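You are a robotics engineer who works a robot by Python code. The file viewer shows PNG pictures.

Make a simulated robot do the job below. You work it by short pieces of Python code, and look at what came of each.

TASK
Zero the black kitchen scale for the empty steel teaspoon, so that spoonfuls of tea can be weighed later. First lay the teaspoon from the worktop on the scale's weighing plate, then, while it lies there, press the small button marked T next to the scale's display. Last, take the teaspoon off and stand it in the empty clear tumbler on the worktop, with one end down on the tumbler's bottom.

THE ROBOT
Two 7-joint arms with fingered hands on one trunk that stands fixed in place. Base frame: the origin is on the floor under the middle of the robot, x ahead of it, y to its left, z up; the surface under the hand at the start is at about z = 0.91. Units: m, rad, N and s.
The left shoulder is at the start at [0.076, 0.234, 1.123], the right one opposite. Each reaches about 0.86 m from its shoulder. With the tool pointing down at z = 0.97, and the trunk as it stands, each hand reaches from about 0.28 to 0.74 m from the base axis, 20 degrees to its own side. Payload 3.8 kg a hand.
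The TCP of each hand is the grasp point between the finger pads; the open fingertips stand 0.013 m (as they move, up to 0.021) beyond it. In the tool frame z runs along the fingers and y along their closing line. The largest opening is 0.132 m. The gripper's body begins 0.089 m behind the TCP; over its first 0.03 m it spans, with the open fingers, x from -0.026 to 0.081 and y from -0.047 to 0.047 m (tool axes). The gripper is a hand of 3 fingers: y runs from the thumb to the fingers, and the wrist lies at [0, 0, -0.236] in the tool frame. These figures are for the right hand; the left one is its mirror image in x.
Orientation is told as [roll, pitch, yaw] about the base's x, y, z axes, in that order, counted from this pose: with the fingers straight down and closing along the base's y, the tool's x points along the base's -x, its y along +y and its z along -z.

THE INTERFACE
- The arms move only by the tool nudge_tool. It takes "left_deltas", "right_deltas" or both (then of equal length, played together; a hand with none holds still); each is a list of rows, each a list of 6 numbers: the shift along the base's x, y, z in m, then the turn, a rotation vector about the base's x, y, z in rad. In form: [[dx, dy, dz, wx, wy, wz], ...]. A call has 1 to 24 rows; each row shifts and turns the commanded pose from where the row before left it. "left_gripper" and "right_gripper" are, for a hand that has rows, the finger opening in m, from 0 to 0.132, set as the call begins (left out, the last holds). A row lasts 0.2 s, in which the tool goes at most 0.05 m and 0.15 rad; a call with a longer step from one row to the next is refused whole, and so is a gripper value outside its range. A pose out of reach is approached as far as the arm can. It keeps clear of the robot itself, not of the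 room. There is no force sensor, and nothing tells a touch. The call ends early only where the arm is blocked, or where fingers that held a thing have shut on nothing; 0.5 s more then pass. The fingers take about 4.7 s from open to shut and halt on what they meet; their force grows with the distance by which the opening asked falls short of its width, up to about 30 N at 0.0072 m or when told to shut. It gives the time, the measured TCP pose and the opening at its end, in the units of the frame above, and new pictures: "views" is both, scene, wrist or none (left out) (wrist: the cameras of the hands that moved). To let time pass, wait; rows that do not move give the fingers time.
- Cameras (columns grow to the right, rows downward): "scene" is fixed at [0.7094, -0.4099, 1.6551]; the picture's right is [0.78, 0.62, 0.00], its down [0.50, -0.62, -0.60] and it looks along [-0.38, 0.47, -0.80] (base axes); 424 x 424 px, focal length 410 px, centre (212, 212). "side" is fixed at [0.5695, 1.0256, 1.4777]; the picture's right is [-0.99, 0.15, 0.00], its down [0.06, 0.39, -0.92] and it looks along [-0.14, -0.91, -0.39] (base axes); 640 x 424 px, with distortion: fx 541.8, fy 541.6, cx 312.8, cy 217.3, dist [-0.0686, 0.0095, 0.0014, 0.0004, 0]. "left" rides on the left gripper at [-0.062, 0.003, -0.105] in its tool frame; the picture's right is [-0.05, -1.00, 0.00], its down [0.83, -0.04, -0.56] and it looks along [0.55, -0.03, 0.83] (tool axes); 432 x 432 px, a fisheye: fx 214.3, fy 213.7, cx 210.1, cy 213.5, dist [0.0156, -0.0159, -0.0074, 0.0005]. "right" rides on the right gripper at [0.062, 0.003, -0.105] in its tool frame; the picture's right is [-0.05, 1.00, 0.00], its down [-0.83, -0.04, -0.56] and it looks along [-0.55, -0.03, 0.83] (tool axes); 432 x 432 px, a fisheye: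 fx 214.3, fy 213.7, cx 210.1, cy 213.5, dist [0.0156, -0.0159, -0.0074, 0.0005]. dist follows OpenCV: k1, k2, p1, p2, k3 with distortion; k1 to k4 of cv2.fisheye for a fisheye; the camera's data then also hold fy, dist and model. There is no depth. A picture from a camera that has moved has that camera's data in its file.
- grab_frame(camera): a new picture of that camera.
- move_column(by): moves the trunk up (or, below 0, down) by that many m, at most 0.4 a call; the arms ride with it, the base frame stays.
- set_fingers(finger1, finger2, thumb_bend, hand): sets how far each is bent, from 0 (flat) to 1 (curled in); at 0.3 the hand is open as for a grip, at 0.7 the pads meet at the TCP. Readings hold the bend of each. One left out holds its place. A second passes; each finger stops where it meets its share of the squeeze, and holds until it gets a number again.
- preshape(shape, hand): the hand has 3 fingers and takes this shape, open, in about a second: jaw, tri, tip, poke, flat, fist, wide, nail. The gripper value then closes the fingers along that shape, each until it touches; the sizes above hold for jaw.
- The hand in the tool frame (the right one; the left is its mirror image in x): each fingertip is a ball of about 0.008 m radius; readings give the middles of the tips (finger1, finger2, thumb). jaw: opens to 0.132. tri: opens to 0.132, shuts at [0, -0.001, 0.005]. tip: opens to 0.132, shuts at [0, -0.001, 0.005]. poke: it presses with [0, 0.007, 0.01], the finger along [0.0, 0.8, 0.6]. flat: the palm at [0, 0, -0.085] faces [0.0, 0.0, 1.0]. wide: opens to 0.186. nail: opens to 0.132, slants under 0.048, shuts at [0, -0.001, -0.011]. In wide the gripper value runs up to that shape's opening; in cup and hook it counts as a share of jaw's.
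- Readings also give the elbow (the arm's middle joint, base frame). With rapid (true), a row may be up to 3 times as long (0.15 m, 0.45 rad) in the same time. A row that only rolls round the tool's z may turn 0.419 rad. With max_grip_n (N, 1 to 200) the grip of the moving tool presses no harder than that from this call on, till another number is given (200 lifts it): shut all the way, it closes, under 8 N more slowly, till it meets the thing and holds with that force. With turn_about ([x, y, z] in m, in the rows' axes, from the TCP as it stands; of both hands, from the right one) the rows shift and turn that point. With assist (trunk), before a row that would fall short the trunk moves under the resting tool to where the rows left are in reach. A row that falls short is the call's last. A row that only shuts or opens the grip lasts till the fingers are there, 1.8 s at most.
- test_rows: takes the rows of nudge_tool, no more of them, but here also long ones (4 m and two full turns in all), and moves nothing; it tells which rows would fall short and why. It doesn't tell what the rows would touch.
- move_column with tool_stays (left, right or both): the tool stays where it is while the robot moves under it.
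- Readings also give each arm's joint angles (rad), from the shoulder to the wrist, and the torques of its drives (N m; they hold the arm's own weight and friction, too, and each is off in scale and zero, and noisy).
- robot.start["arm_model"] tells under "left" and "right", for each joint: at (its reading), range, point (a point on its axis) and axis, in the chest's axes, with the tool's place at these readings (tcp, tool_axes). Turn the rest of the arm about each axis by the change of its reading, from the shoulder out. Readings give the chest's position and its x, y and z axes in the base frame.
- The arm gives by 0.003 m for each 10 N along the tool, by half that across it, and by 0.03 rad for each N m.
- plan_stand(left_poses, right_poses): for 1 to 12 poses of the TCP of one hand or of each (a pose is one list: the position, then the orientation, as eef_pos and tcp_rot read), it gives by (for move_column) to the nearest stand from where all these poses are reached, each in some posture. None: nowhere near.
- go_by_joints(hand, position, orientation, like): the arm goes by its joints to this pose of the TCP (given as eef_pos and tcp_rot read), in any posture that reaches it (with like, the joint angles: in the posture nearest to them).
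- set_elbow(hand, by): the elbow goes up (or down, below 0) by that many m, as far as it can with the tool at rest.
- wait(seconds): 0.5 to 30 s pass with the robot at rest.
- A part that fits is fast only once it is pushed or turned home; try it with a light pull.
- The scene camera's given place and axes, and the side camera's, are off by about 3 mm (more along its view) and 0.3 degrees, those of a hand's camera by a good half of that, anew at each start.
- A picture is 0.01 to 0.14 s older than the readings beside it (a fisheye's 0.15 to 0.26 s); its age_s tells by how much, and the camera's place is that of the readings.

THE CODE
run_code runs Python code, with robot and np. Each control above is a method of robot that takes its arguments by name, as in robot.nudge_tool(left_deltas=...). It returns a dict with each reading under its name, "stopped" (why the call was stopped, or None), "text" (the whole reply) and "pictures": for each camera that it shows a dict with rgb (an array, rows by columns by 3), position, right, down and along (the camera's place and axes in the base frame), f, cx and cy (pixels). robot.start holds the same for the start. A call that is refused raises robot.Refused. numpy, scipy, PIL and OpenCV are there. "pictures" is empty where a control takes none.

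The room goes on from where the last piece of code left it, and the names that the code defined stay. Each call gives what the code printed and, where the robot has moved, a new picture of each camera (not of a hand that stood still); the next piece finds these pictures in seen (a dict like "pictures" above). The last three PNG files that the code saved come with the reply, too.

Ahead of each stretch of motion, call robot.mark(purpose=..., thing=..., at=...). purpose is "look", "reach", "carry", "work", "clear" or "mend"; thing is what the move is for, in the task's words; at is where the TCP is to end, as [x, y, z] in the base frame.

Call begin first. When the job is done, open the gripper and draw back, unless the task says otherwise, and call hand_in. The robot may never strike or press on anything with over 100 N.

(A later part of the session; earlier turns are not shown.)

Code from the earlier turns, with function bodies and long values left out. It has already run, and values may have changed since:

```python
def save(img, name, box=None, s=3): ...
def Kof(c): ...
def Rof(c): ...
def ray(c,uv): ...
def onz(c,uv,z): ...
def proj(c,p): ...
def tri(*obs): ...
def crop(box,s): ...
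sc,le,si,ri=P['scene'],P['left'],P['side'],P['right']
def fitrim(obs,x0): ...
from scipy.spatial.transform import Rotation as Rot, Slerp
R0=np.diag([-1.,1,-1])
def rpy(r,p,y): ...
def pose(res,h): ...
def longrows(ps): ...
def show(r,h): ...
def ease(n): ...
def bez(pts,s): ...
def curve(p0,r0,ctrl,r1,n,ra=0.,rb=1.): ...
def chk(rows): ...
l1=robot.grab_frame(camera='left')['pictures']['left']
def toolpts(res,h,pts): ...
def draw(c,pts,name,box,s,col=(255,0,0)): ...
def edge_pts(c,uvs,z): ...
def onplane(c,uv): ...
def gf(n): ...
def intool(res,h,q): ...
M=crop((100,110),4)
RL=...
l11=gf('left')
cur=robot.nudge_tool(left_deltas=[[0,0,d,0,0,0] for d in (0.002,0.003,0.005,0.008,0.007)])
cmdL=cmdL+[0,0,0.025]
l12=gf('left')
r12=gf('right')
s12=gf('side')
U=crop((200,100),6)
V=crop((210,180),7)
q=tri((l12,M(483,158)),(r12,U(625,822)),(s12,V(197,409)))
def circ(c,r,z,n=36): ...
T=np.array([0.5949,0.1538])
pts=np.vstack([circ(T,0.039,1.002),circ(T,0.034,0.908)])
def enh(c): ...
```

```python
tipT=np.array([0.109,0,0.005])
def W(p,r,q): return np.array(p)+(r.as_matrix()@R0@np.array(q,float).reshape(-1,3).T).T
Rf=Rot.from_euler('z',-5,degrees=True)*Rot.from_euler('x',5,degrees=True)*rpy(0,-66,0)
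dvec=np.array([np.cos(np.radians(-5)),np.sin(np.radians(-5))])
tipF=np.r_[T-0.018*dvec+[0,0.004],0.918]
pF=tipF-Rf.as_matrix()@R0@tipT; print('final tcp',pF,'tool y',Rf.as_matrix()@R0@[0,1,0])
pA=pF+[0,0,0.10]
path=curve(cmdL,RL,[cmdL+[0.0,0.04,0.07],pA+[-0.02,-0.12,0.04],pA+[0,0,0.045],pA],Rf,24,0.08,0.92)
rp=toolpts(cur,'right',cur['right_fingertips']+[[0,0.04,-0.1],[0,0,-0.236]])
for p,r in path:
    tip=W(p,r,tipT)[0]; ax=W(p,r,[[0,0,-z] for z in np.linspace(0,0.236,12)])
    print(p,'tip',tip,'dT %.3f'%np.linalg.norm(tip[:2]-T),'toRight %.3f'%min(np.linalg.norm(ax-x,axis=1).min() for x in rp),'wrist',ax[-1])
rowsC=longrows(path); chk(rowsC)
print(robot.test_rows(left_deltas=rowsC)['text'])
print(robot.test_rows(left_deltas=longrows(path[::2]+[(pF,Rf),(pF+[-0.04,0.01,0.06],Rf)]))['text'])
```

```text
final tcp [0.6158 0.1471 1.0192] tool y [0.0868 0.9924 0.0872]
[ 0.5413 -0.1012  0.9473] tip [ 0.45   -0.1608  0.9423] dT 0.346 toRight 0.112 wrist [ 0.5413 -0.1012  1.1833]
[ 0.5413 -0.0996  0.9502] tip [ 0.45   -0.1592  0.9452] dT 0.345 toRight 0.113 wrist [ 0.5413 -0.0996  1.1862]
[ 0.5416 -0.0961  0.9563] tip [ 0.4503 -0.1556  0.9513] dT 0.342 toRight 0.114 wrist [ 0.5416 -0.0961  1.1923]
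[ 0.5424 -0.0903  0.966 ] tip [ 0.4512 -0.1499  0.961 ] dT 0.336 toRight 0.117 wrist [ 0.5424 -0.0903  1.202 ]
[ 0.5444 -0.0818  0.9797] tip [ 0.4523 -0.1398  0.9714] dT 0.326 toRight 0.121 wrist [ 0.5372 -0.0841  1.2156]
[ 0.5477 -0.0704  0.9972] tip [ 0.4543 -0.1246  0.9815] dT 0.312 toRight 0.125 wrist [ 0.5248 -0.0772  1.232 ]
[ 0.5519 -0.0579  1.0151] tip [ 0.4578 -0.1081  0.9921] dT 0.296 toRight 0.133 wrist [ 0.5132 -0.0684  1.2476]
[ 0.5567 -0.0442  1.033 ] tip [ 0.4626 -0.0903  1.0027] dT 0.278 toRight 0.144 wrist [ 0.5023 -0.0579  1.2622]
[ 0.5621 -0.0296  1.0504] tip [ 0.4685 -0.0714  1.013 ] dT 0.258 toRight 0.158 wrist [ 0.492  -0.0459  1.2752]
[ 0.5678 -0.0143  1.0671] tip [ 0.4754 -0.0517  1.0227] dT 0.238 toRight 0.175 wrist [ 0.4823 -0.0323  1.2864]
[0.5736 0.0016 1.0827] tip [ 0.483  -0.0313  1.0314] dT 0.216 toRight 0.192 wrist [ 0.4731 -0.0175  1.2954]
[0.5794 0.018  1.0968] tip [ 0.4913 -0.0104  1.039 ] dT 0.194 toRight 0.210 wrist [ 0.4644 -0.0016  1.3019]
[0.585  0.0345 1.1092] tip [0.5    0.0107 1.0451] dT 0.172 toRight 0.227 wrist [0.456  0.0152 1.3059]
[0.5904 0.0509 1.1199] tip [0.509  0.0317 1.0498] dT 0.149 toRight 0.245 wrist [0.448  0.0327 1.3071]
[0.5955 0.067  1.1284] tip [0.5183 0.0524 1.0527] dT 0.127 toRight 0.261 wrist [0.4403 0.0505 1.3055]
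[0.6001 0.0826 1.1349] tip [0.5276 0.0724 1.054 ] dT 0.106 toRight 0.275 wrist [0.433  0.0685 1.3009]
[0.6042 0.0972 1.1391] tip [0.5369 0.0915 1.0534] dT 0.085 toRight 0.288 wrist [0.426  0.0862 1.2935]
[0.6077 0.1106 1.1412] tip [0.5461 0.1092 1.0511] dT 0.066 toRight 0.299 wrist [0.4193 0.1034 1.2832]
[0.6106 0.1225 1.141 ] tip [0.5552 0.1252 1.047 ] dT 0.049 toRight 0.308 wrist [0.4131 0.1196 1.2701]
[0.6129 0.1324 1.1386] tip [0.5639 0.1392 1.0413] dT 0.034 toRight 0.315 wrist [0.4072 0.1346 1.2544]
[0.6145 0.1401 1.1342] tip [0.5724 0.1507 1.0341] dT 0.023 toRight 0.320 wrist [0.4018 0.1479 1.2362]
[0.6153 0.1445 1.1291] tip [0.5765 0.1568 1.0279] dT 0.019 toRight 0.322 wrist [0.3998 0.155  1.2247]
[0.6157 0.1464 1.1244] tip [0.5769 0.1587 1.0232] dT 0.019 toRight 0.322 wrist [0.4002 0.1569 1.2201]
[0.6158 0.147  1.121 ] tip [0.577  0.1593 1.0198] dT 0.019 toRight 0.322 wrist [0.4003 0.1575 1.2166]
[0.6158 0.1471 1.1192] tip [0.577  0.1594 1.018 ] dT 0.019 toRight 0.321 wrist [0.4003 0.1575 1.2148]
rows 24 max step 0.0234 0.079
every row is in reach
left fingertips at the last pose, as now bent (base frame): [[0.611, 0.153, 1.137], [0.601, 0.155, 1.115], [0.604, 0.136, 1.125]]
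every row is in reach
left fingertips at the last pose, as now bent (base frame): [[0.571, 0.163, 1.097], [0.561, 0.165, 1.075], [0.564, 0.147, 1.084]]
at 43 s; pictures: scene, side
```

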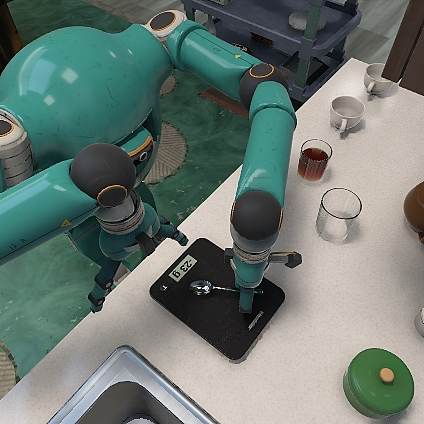

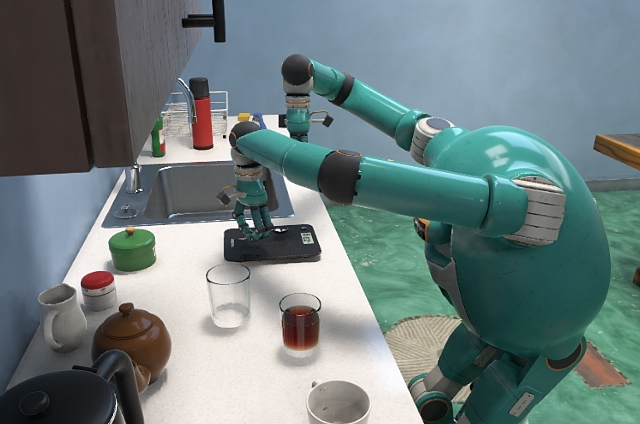

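```python
robot.mark(purpose='carry',thing='steel teaspoon',at=list(map(float,pF)))
cur=robot.nudge_tool(left_deltas=rowsC); show(cur,'left'); cmdL,RL=pA,Rf
l13=gf('left'); r13=gf('right'); s13=gf('side'); c13=gf('scene')
tip=toolpts(cur,'left',tipT)[0]; print(tip)
pts=np.vstack([circ(T,0.039,1.002),[tip]])
draw(l13,pts,'a.png',(100,110,330,370),4); draw(s13,pts,'b.png',(170,170,330,340),6); draw(c13,pts,'c.png',(280,110,400,255),7)
```

```text
t 48.5 stopped None
  eef_pos [0.6155, 0.1466, 1.1201]
  tcp_rot [0.218, -1.144, -0.286]
  gripper_width 0.0
  bend [0.75, 0.76, 0.89]
  fingertips [[-0.0112, 0.0058, -0.0104], [0.012, 0.0057, -0.0108], [0.0004, -0.01, -0.0115]]
  joint angles [2.239, 1.283, -1.539, 2.161, -2.384, 1.239, -0.098]
  joint torques [7.53, -0.03, 3.67, -2.94, -0.66, 0.05, -0.11]
  elbow [0.2953, 0.4364, 1.243]
[0.5768 0.1591 1.0189]
at 49 s; pictures: scene, left, side, a.png, b.png, c.png
```

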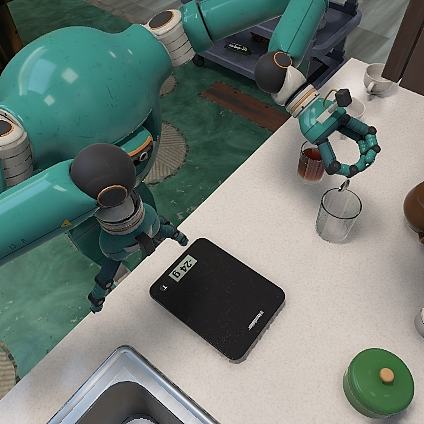

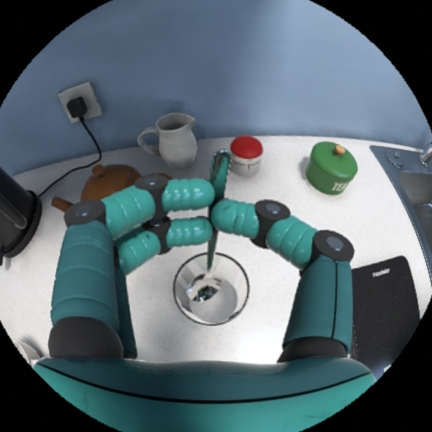

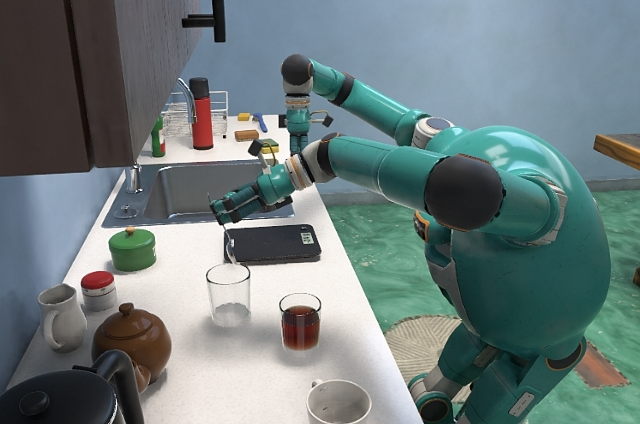

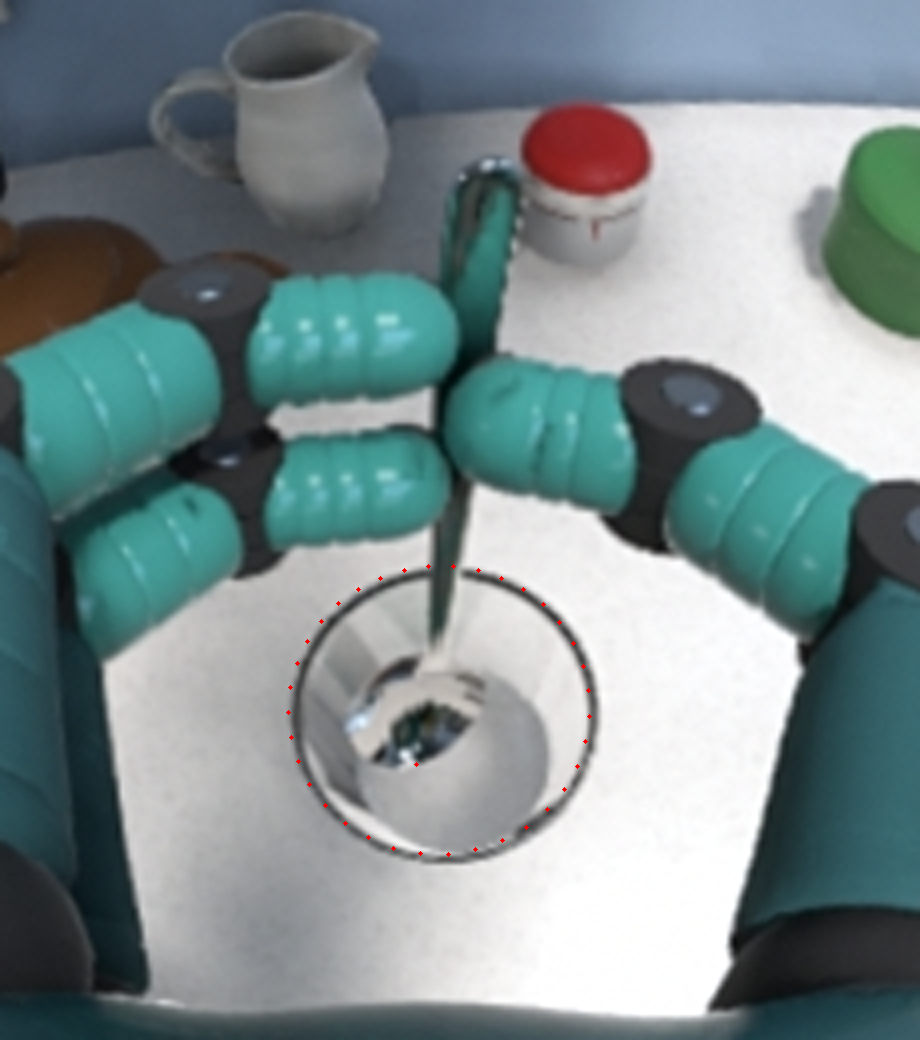

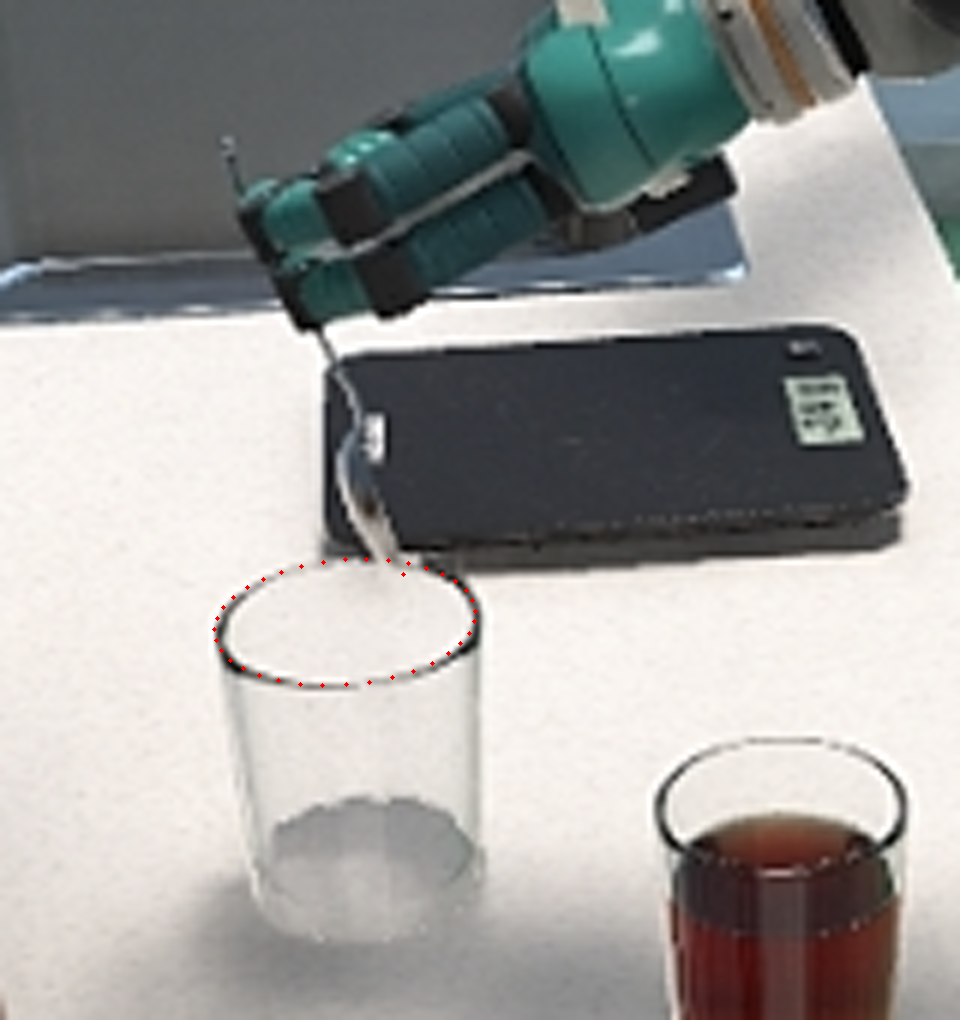

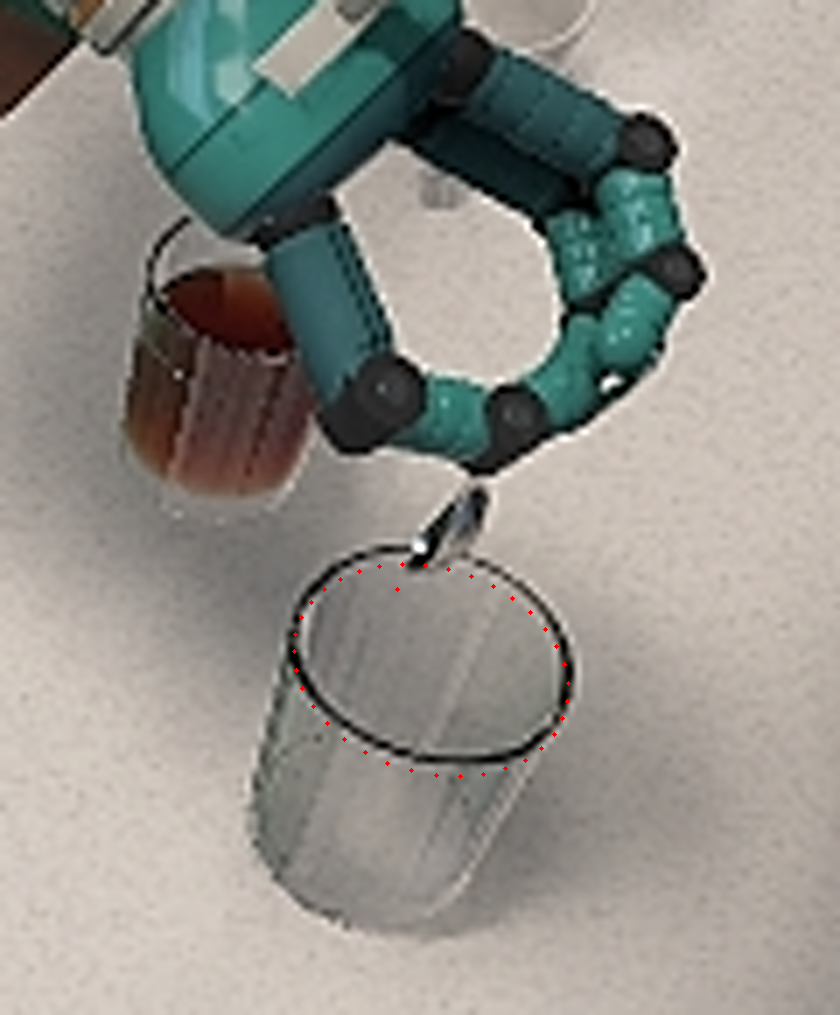

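```python
tg=pF+[0,-0.002,0.009]
rows=longrows(curve(cmdL,RL,[tg],RL,12)); chk(rows)
cur=robot.nudge_tool(left_deltas=rows); show(cur,'left'); cmdL=tg
l14=gf('left'); r14=gf('right'); s14=gf('side'); c14=gf('scene')
tip=toolpts(cur,'left',tipT)[0]; print(tip)
pts=np.vstack([circ(T,0.039,1.002),[tip]])
draw(l14,pts,'a.png',(100,110,330,370),4); draw(s14,pts,'b.png',(180,210,340,350),7); draw(r14,pts,'c.png',(352,170,432,270),10)
```

```text
rows 12 max step 0.009 0.0
t 51.4 stopped None
  eef_pos [0.6178, 0.1443, 1.029]
  tcp_rot [0.217, -1.14, -0.284]
  gripper_width 0.0
  bend [0.75, 0.76, 0.89]
  fingertips [[-0.0112, 0.0058, -0.0104], [0.012, 0.0057, -0.0108], [0.0004, -0.01, -0.0115]]
  joint angles [2.061, 1.222, -1.611, 2.201, -2.646, 1.253, 0.066]
  joint torques [7.04, 1.18, 3.67, -1.05, -0.63, 0.24, -0.03]
  elbow [0.3192, 0.4321, 1.2029]
[0.5787 0.1568 0.9279]
at 51 s; pictures: scene, left, side, a.png, b.png, c.png
```

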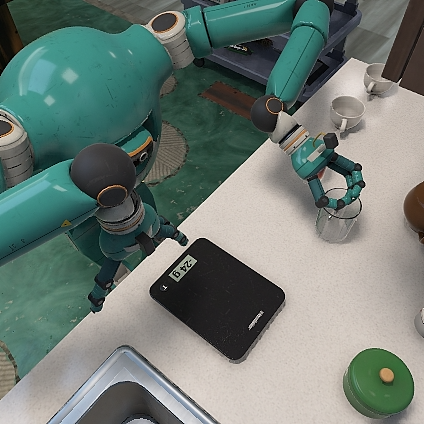

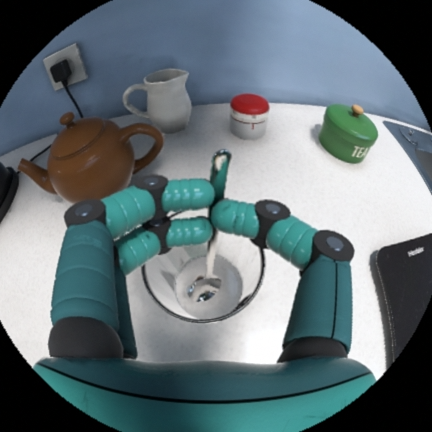

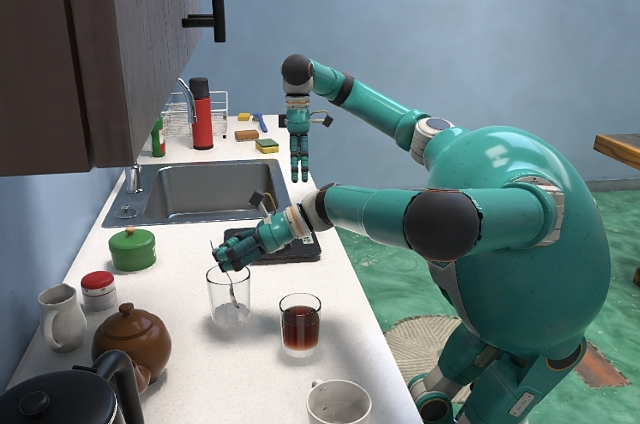

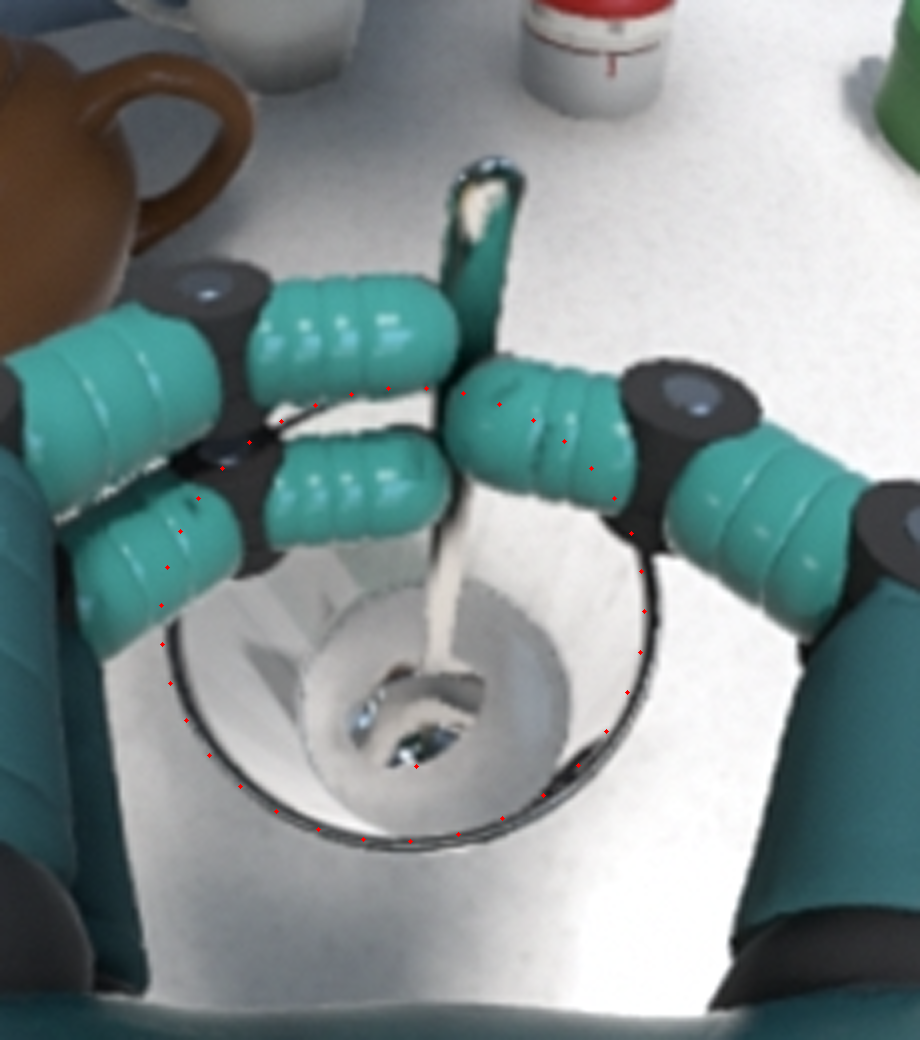

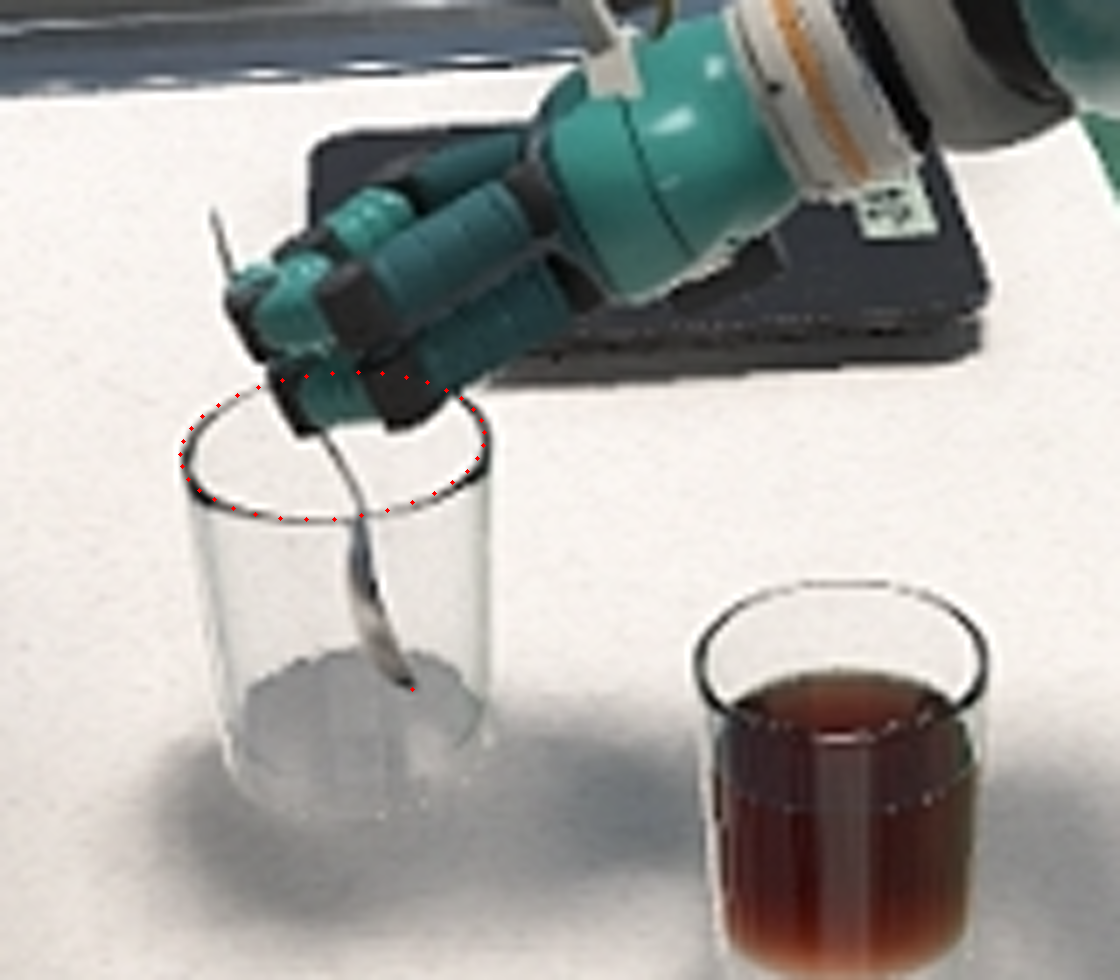

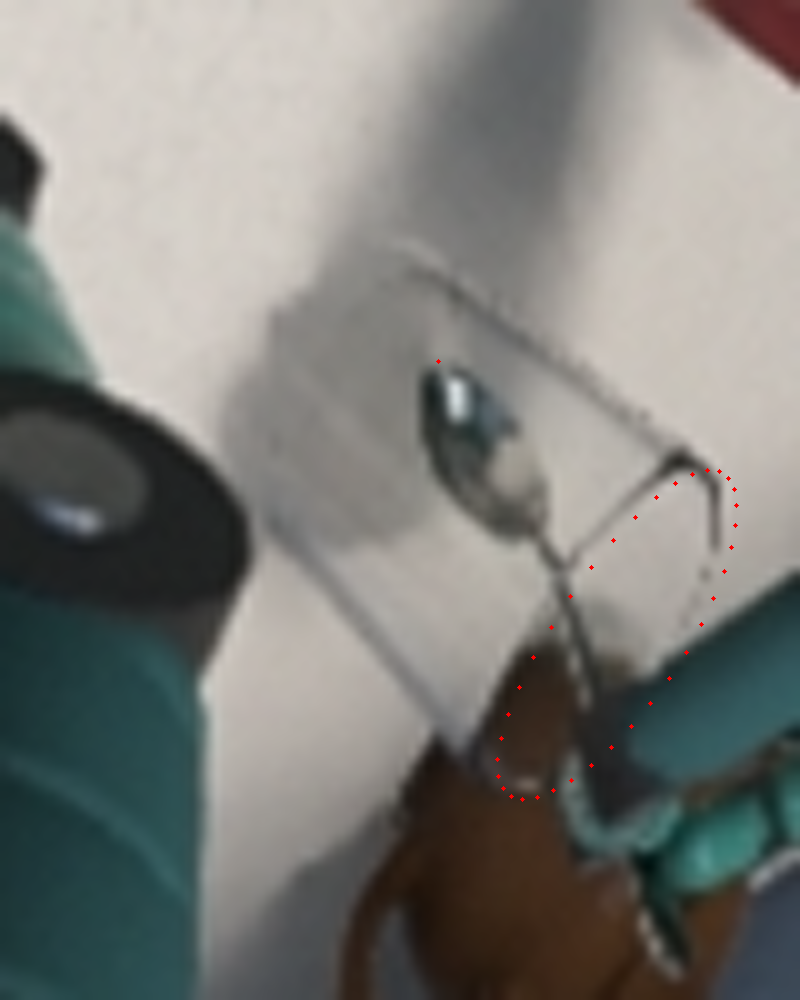

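```python
cur=robot.nudge_tool(left_deltas=[[-0.0003,0,-d,0,0,0] for d in (0.003,0.003,0.0025,0.0015)]); cmdL=cmdL+[-0.0012,0,-0.01]; show(cur,'left')
save(gf('side'),'c.png',(180,210,340,350),6)
robot.mark(purpose='clear',thing='steel teaspoon',at=[0.56,0.17,1.11])
cur=robot.nudge_tool(left_deltas=[[0]*6],left_gripper=0.026); show(cur,'left')
l15=gf('left'); s15=gf('side')
save(l15,'a.png',(100,110,330,370),4); save(s15,'b.png',(180,210,340,350),7)
```

```text
t 52.7 stopped None
  eef_pos [0.6153, 0.1446, 1.0203]
  tcp_rot [0.217, -1.14, -0.284]
  gripper_width 0.0
  bend [0.76, 0.76, 0.9]
  fingertips [[-0.012, 0.0035, -0.0118], [0.0118, 0.0038, -0.012], [0.0004, -0.0075, -0.0134]]
  joint angles [2.037, 1.216, -1.616, 2.21, -2.677, 1.26, 0.084]
  joint torques [8.32, 1.49, 3.59, -0.95, -0.56, 0.29, -0.14]
  elbow [0.3237, 0.4355, 1.1969]
t 53.8 stopped None
  eef_pos [0.6142, 0.1449, 1.0203]
  tcp_rot [0.217, -1.14, -0.284]
  gripper_width 0.0245
  bend [0.67, 0.68, 0.51]
  fingertips [[-0.0123, 0.0216, -0.0111], [0.0114, 0.0214, -0.011], [-0.0002, -0.0229, -0.0121]]
  joint angles [2.039, 1.216, -1.614, 2.21, -2.676, 1.26, 0.084]
  joint torques [7.58, 1.21, 3.92, -1.3, -0.56, 0.27, -0.09]
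  elbow [0.3237, 0.4355, 1.1969]
at 54 s; pictures: scene, left, side, c.png, a.png, b.png
```

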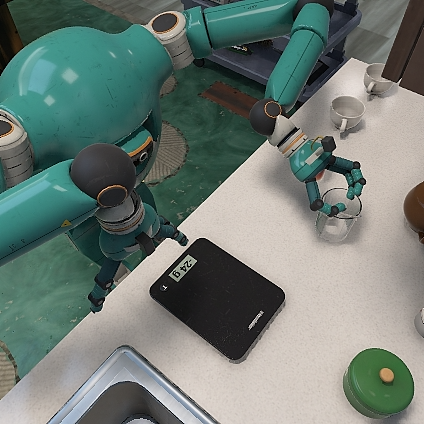

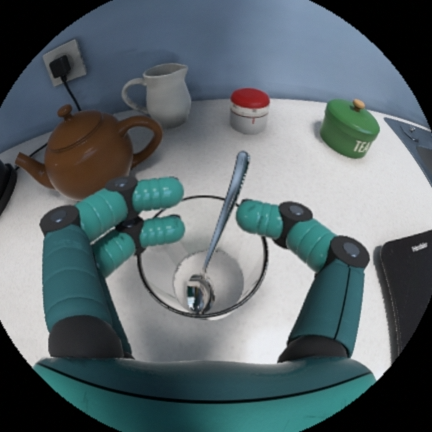

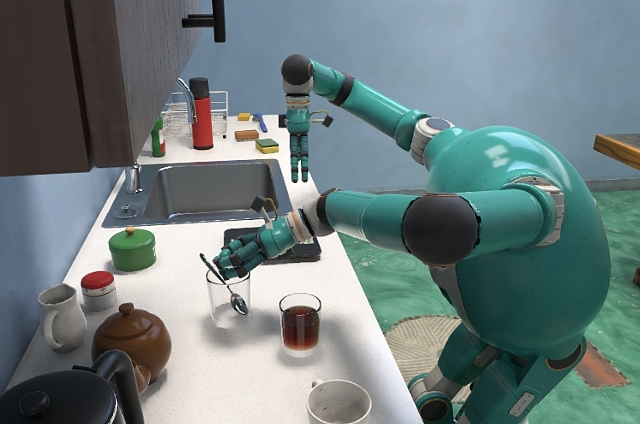

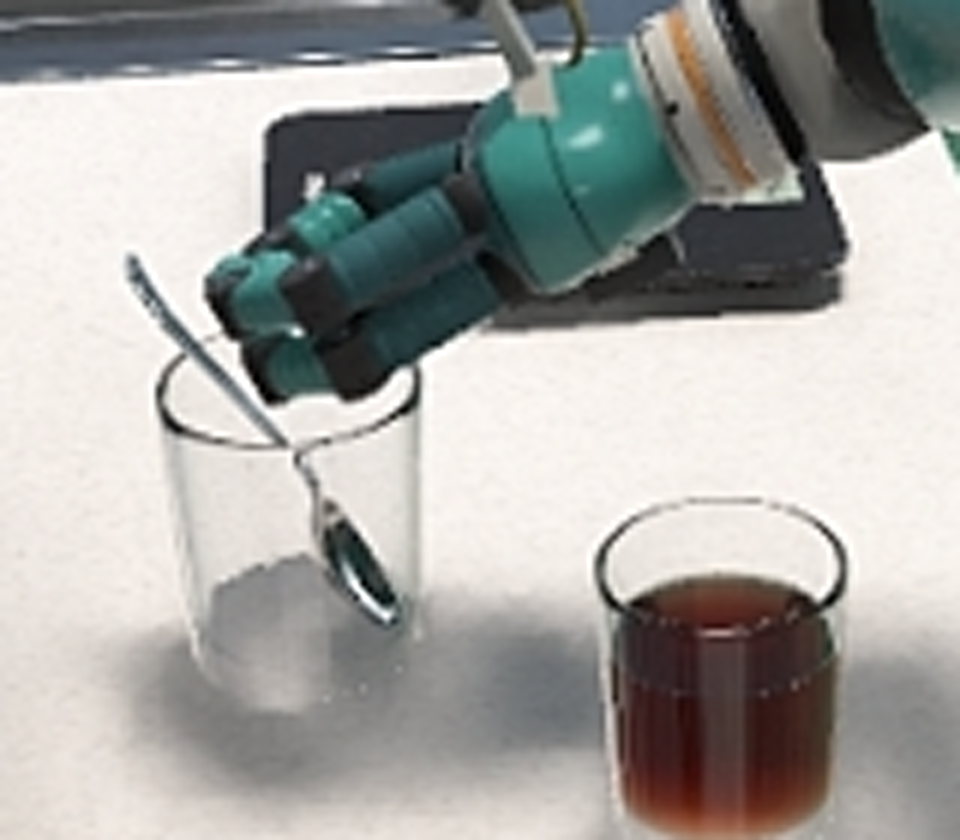

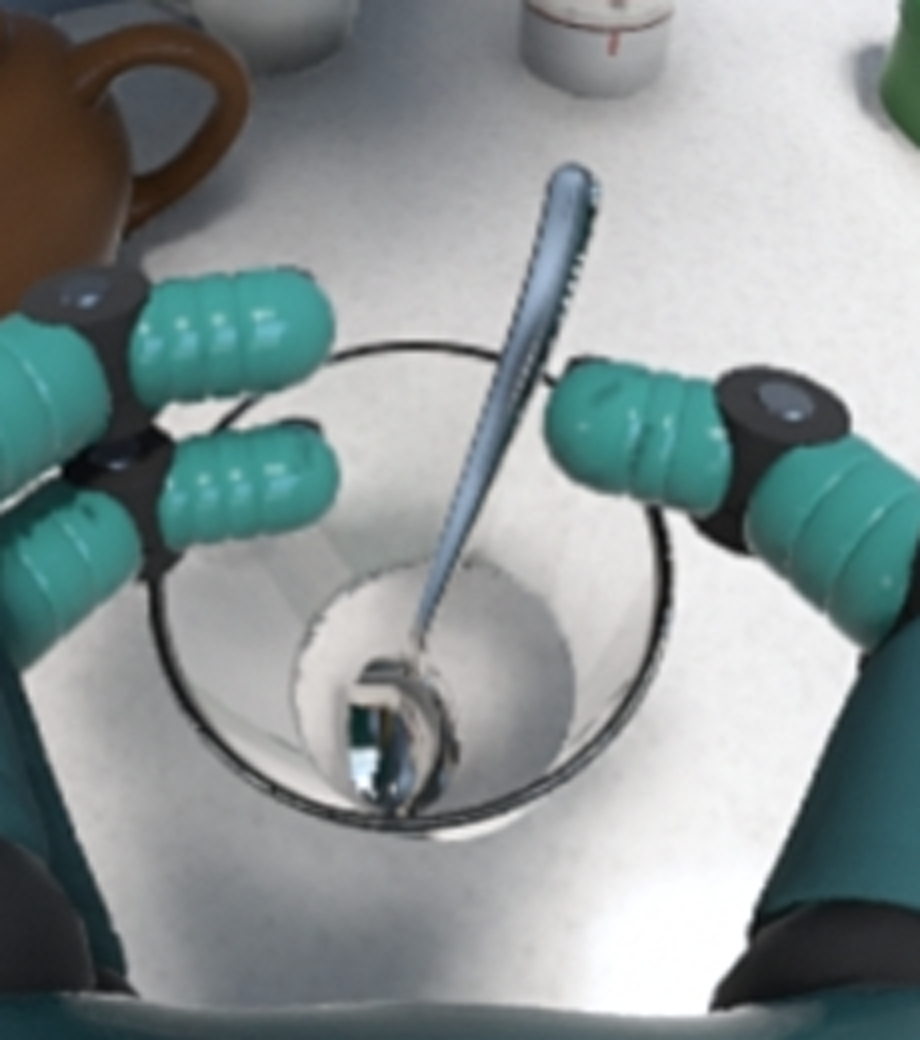

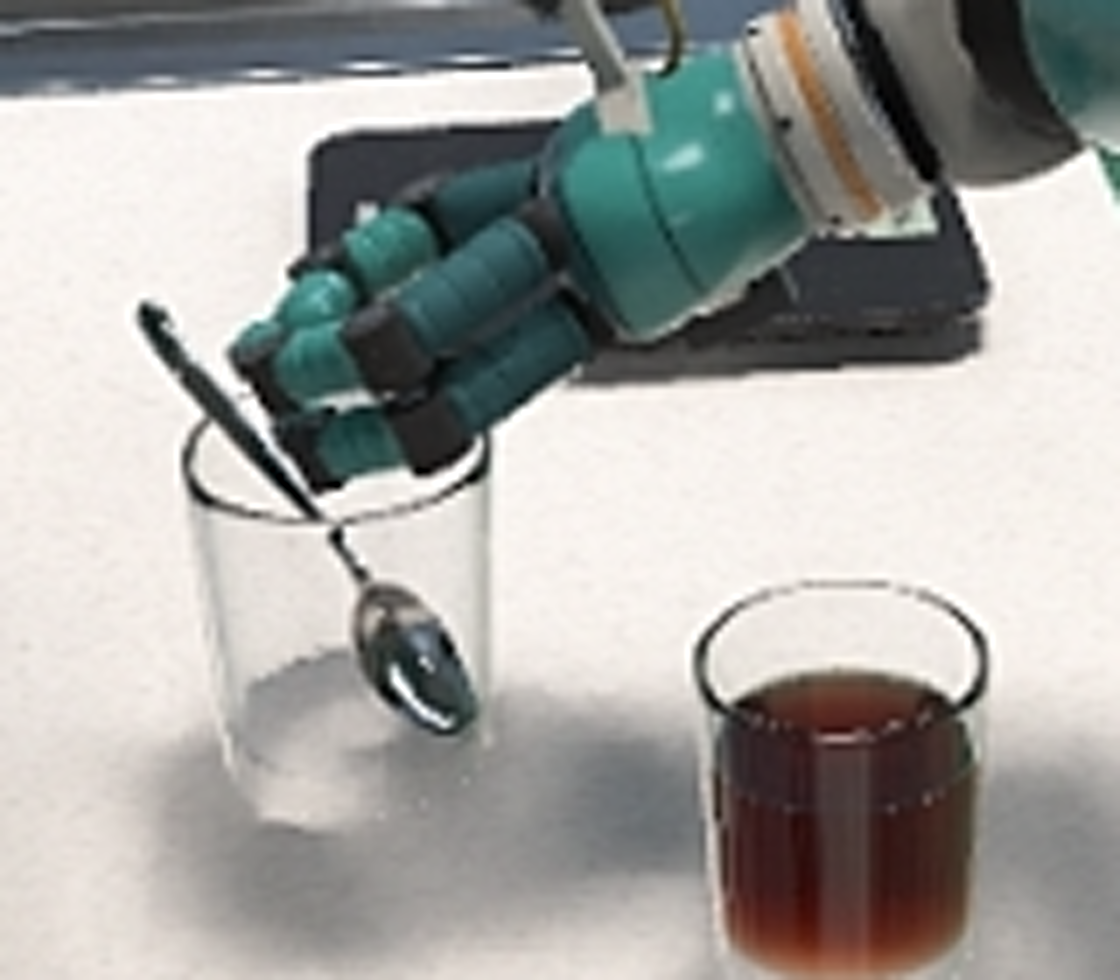

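```python
tg=np.array([0.52,0.17,1.13]); R5=rpy(0,-45,-5)
robot.mark(purpose='clear',thing='steel teaspoon',at=list(map(float,tg)))
sl=Slerp([0,1],Rot.concatenate([RL,R5]))
v=np.array([0.6,0.8]+[1]*10+[0.8,0.6,0.4,0.2]); ss=np.r_[0,np.cumsum(v)]/v.sum()
rows=longrows([(bez([cmdL,cmdL+[-0.03,0.005,0.085],tg],min(s,1)),sl(min(s,1))) for s in ss]); chk(rows); print(np.array(rows[:3]))
t=robot.test_rows(left_deltas=rows)['text']; print(t)
if t.startswith('every row'):
    cur=robot.nudge_tool(left_deltas=rows,left_gripper=0.132); cmdL,RL=tg,R5; show(cur,'left')
    l16=gf('left'); s16=gf('side'); c16=gf('scene'); r16=gf('right')
    draw(s16,np.vstack([circ(T,0.039,1.002),circ([0.4772,0.2626],0.0346,0.9958)]),'a.png',(180,210,340,360),6); save(c16,'b.png',(130,120,400,380),4); save(r16,'c.png',(190,90,432,280),4)
```

```text
rows 16 max step 0.0126 0.028
[[-0.0028  0.0005  0.0075 -0.0024  0.0167  0.0007]
 [-0.0039  0.0007  0.0096 -0.0032  0.0222  0.001 ]
 [-0.0052  0.0011  0.0115 -0.004   0.0278  0.0012]]
every row is in reach
left fingertips at the last pose, as now bent (base frame): [[0.522, 0.191, 1.148], [0.505, 0.192, 1.131], [0.509, 0.148, 1.14]]
t 57.5 stopped None
  eef_pos [0.5196, 0.1688, 1.1316]
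  tcp_rot [0.002, -0.788, -0.088]
  gripper_width 0.1321
  bend [0.3, 0.3, 0.3]
  fingertips [[-0.012, 0.0739, 0.0048], [0.0119, 0.0738, 0.0047], [-0.0005, -0.0749, 0.004]]
  joint angles [2.372, 1.433, -1.407, 2.222, -1.752, 1.358, -0.279]
  joint torques [5.49, -0.67, 3.24, -3.12, -0.41, -0.19, -0.15]
  elbow [0.2529, 0.4651, 1.2684]
at 57 s; pictures: scene, left, side, a.png, b.png, c.png
```

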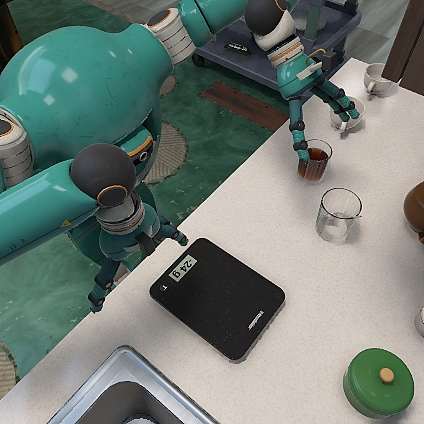

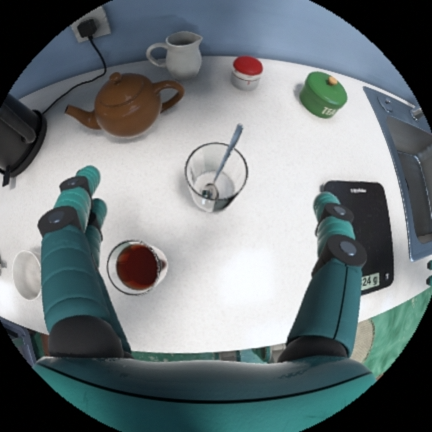

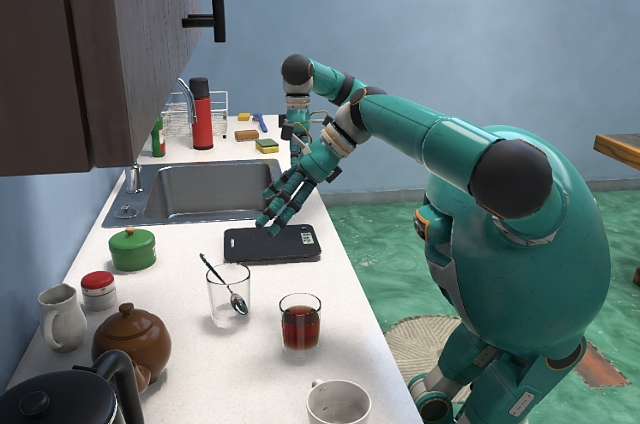

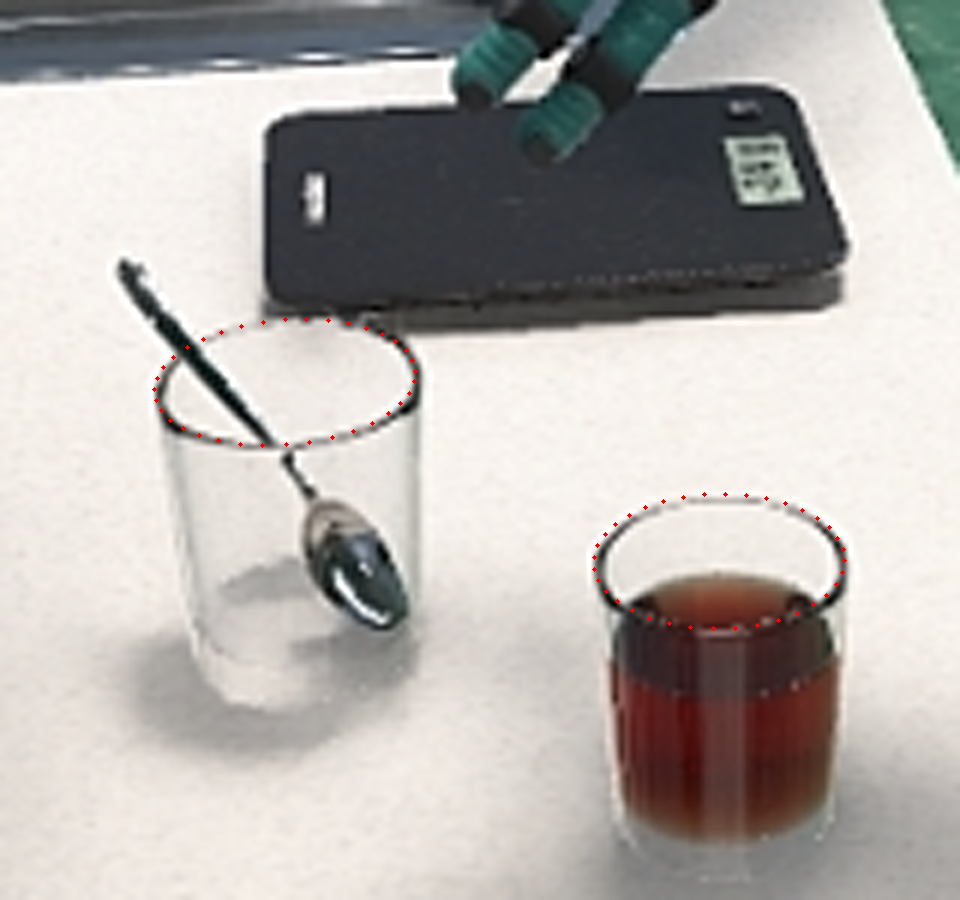

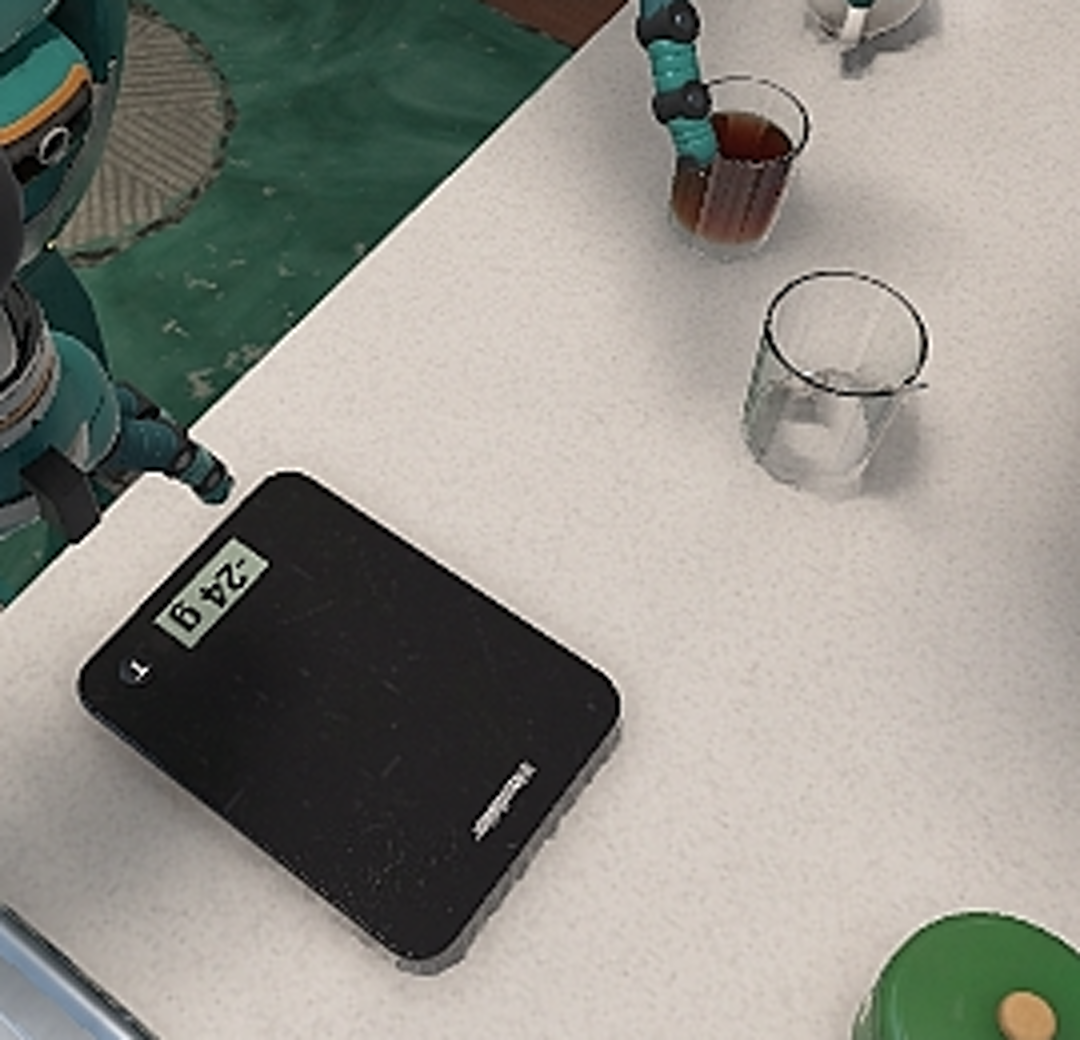

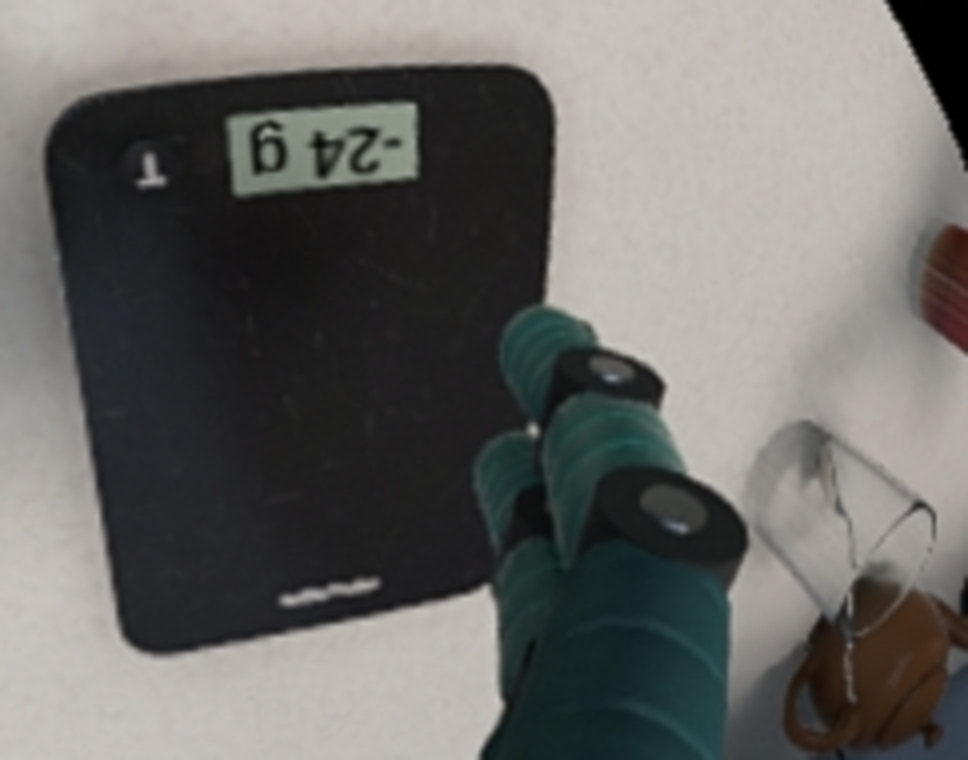

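```python
X=crop((180,210),6)
print('tip',tri((l15,M(400,816)),(s16,X(397,625))))
print('end',tri((l15,M(574,162)),(s16,X(122,260))))
```

```text
tip (array([0.5653, 0.1616, 0.9171]), [0.0005, 0.0005])
end (array([0.6433, 0.1219, 1.0312]), [0.0016, 0.0016])
at 57 s; pictures: none, as the robot has not moved
```

Request:
hand_in()

```text
Handed in.
```

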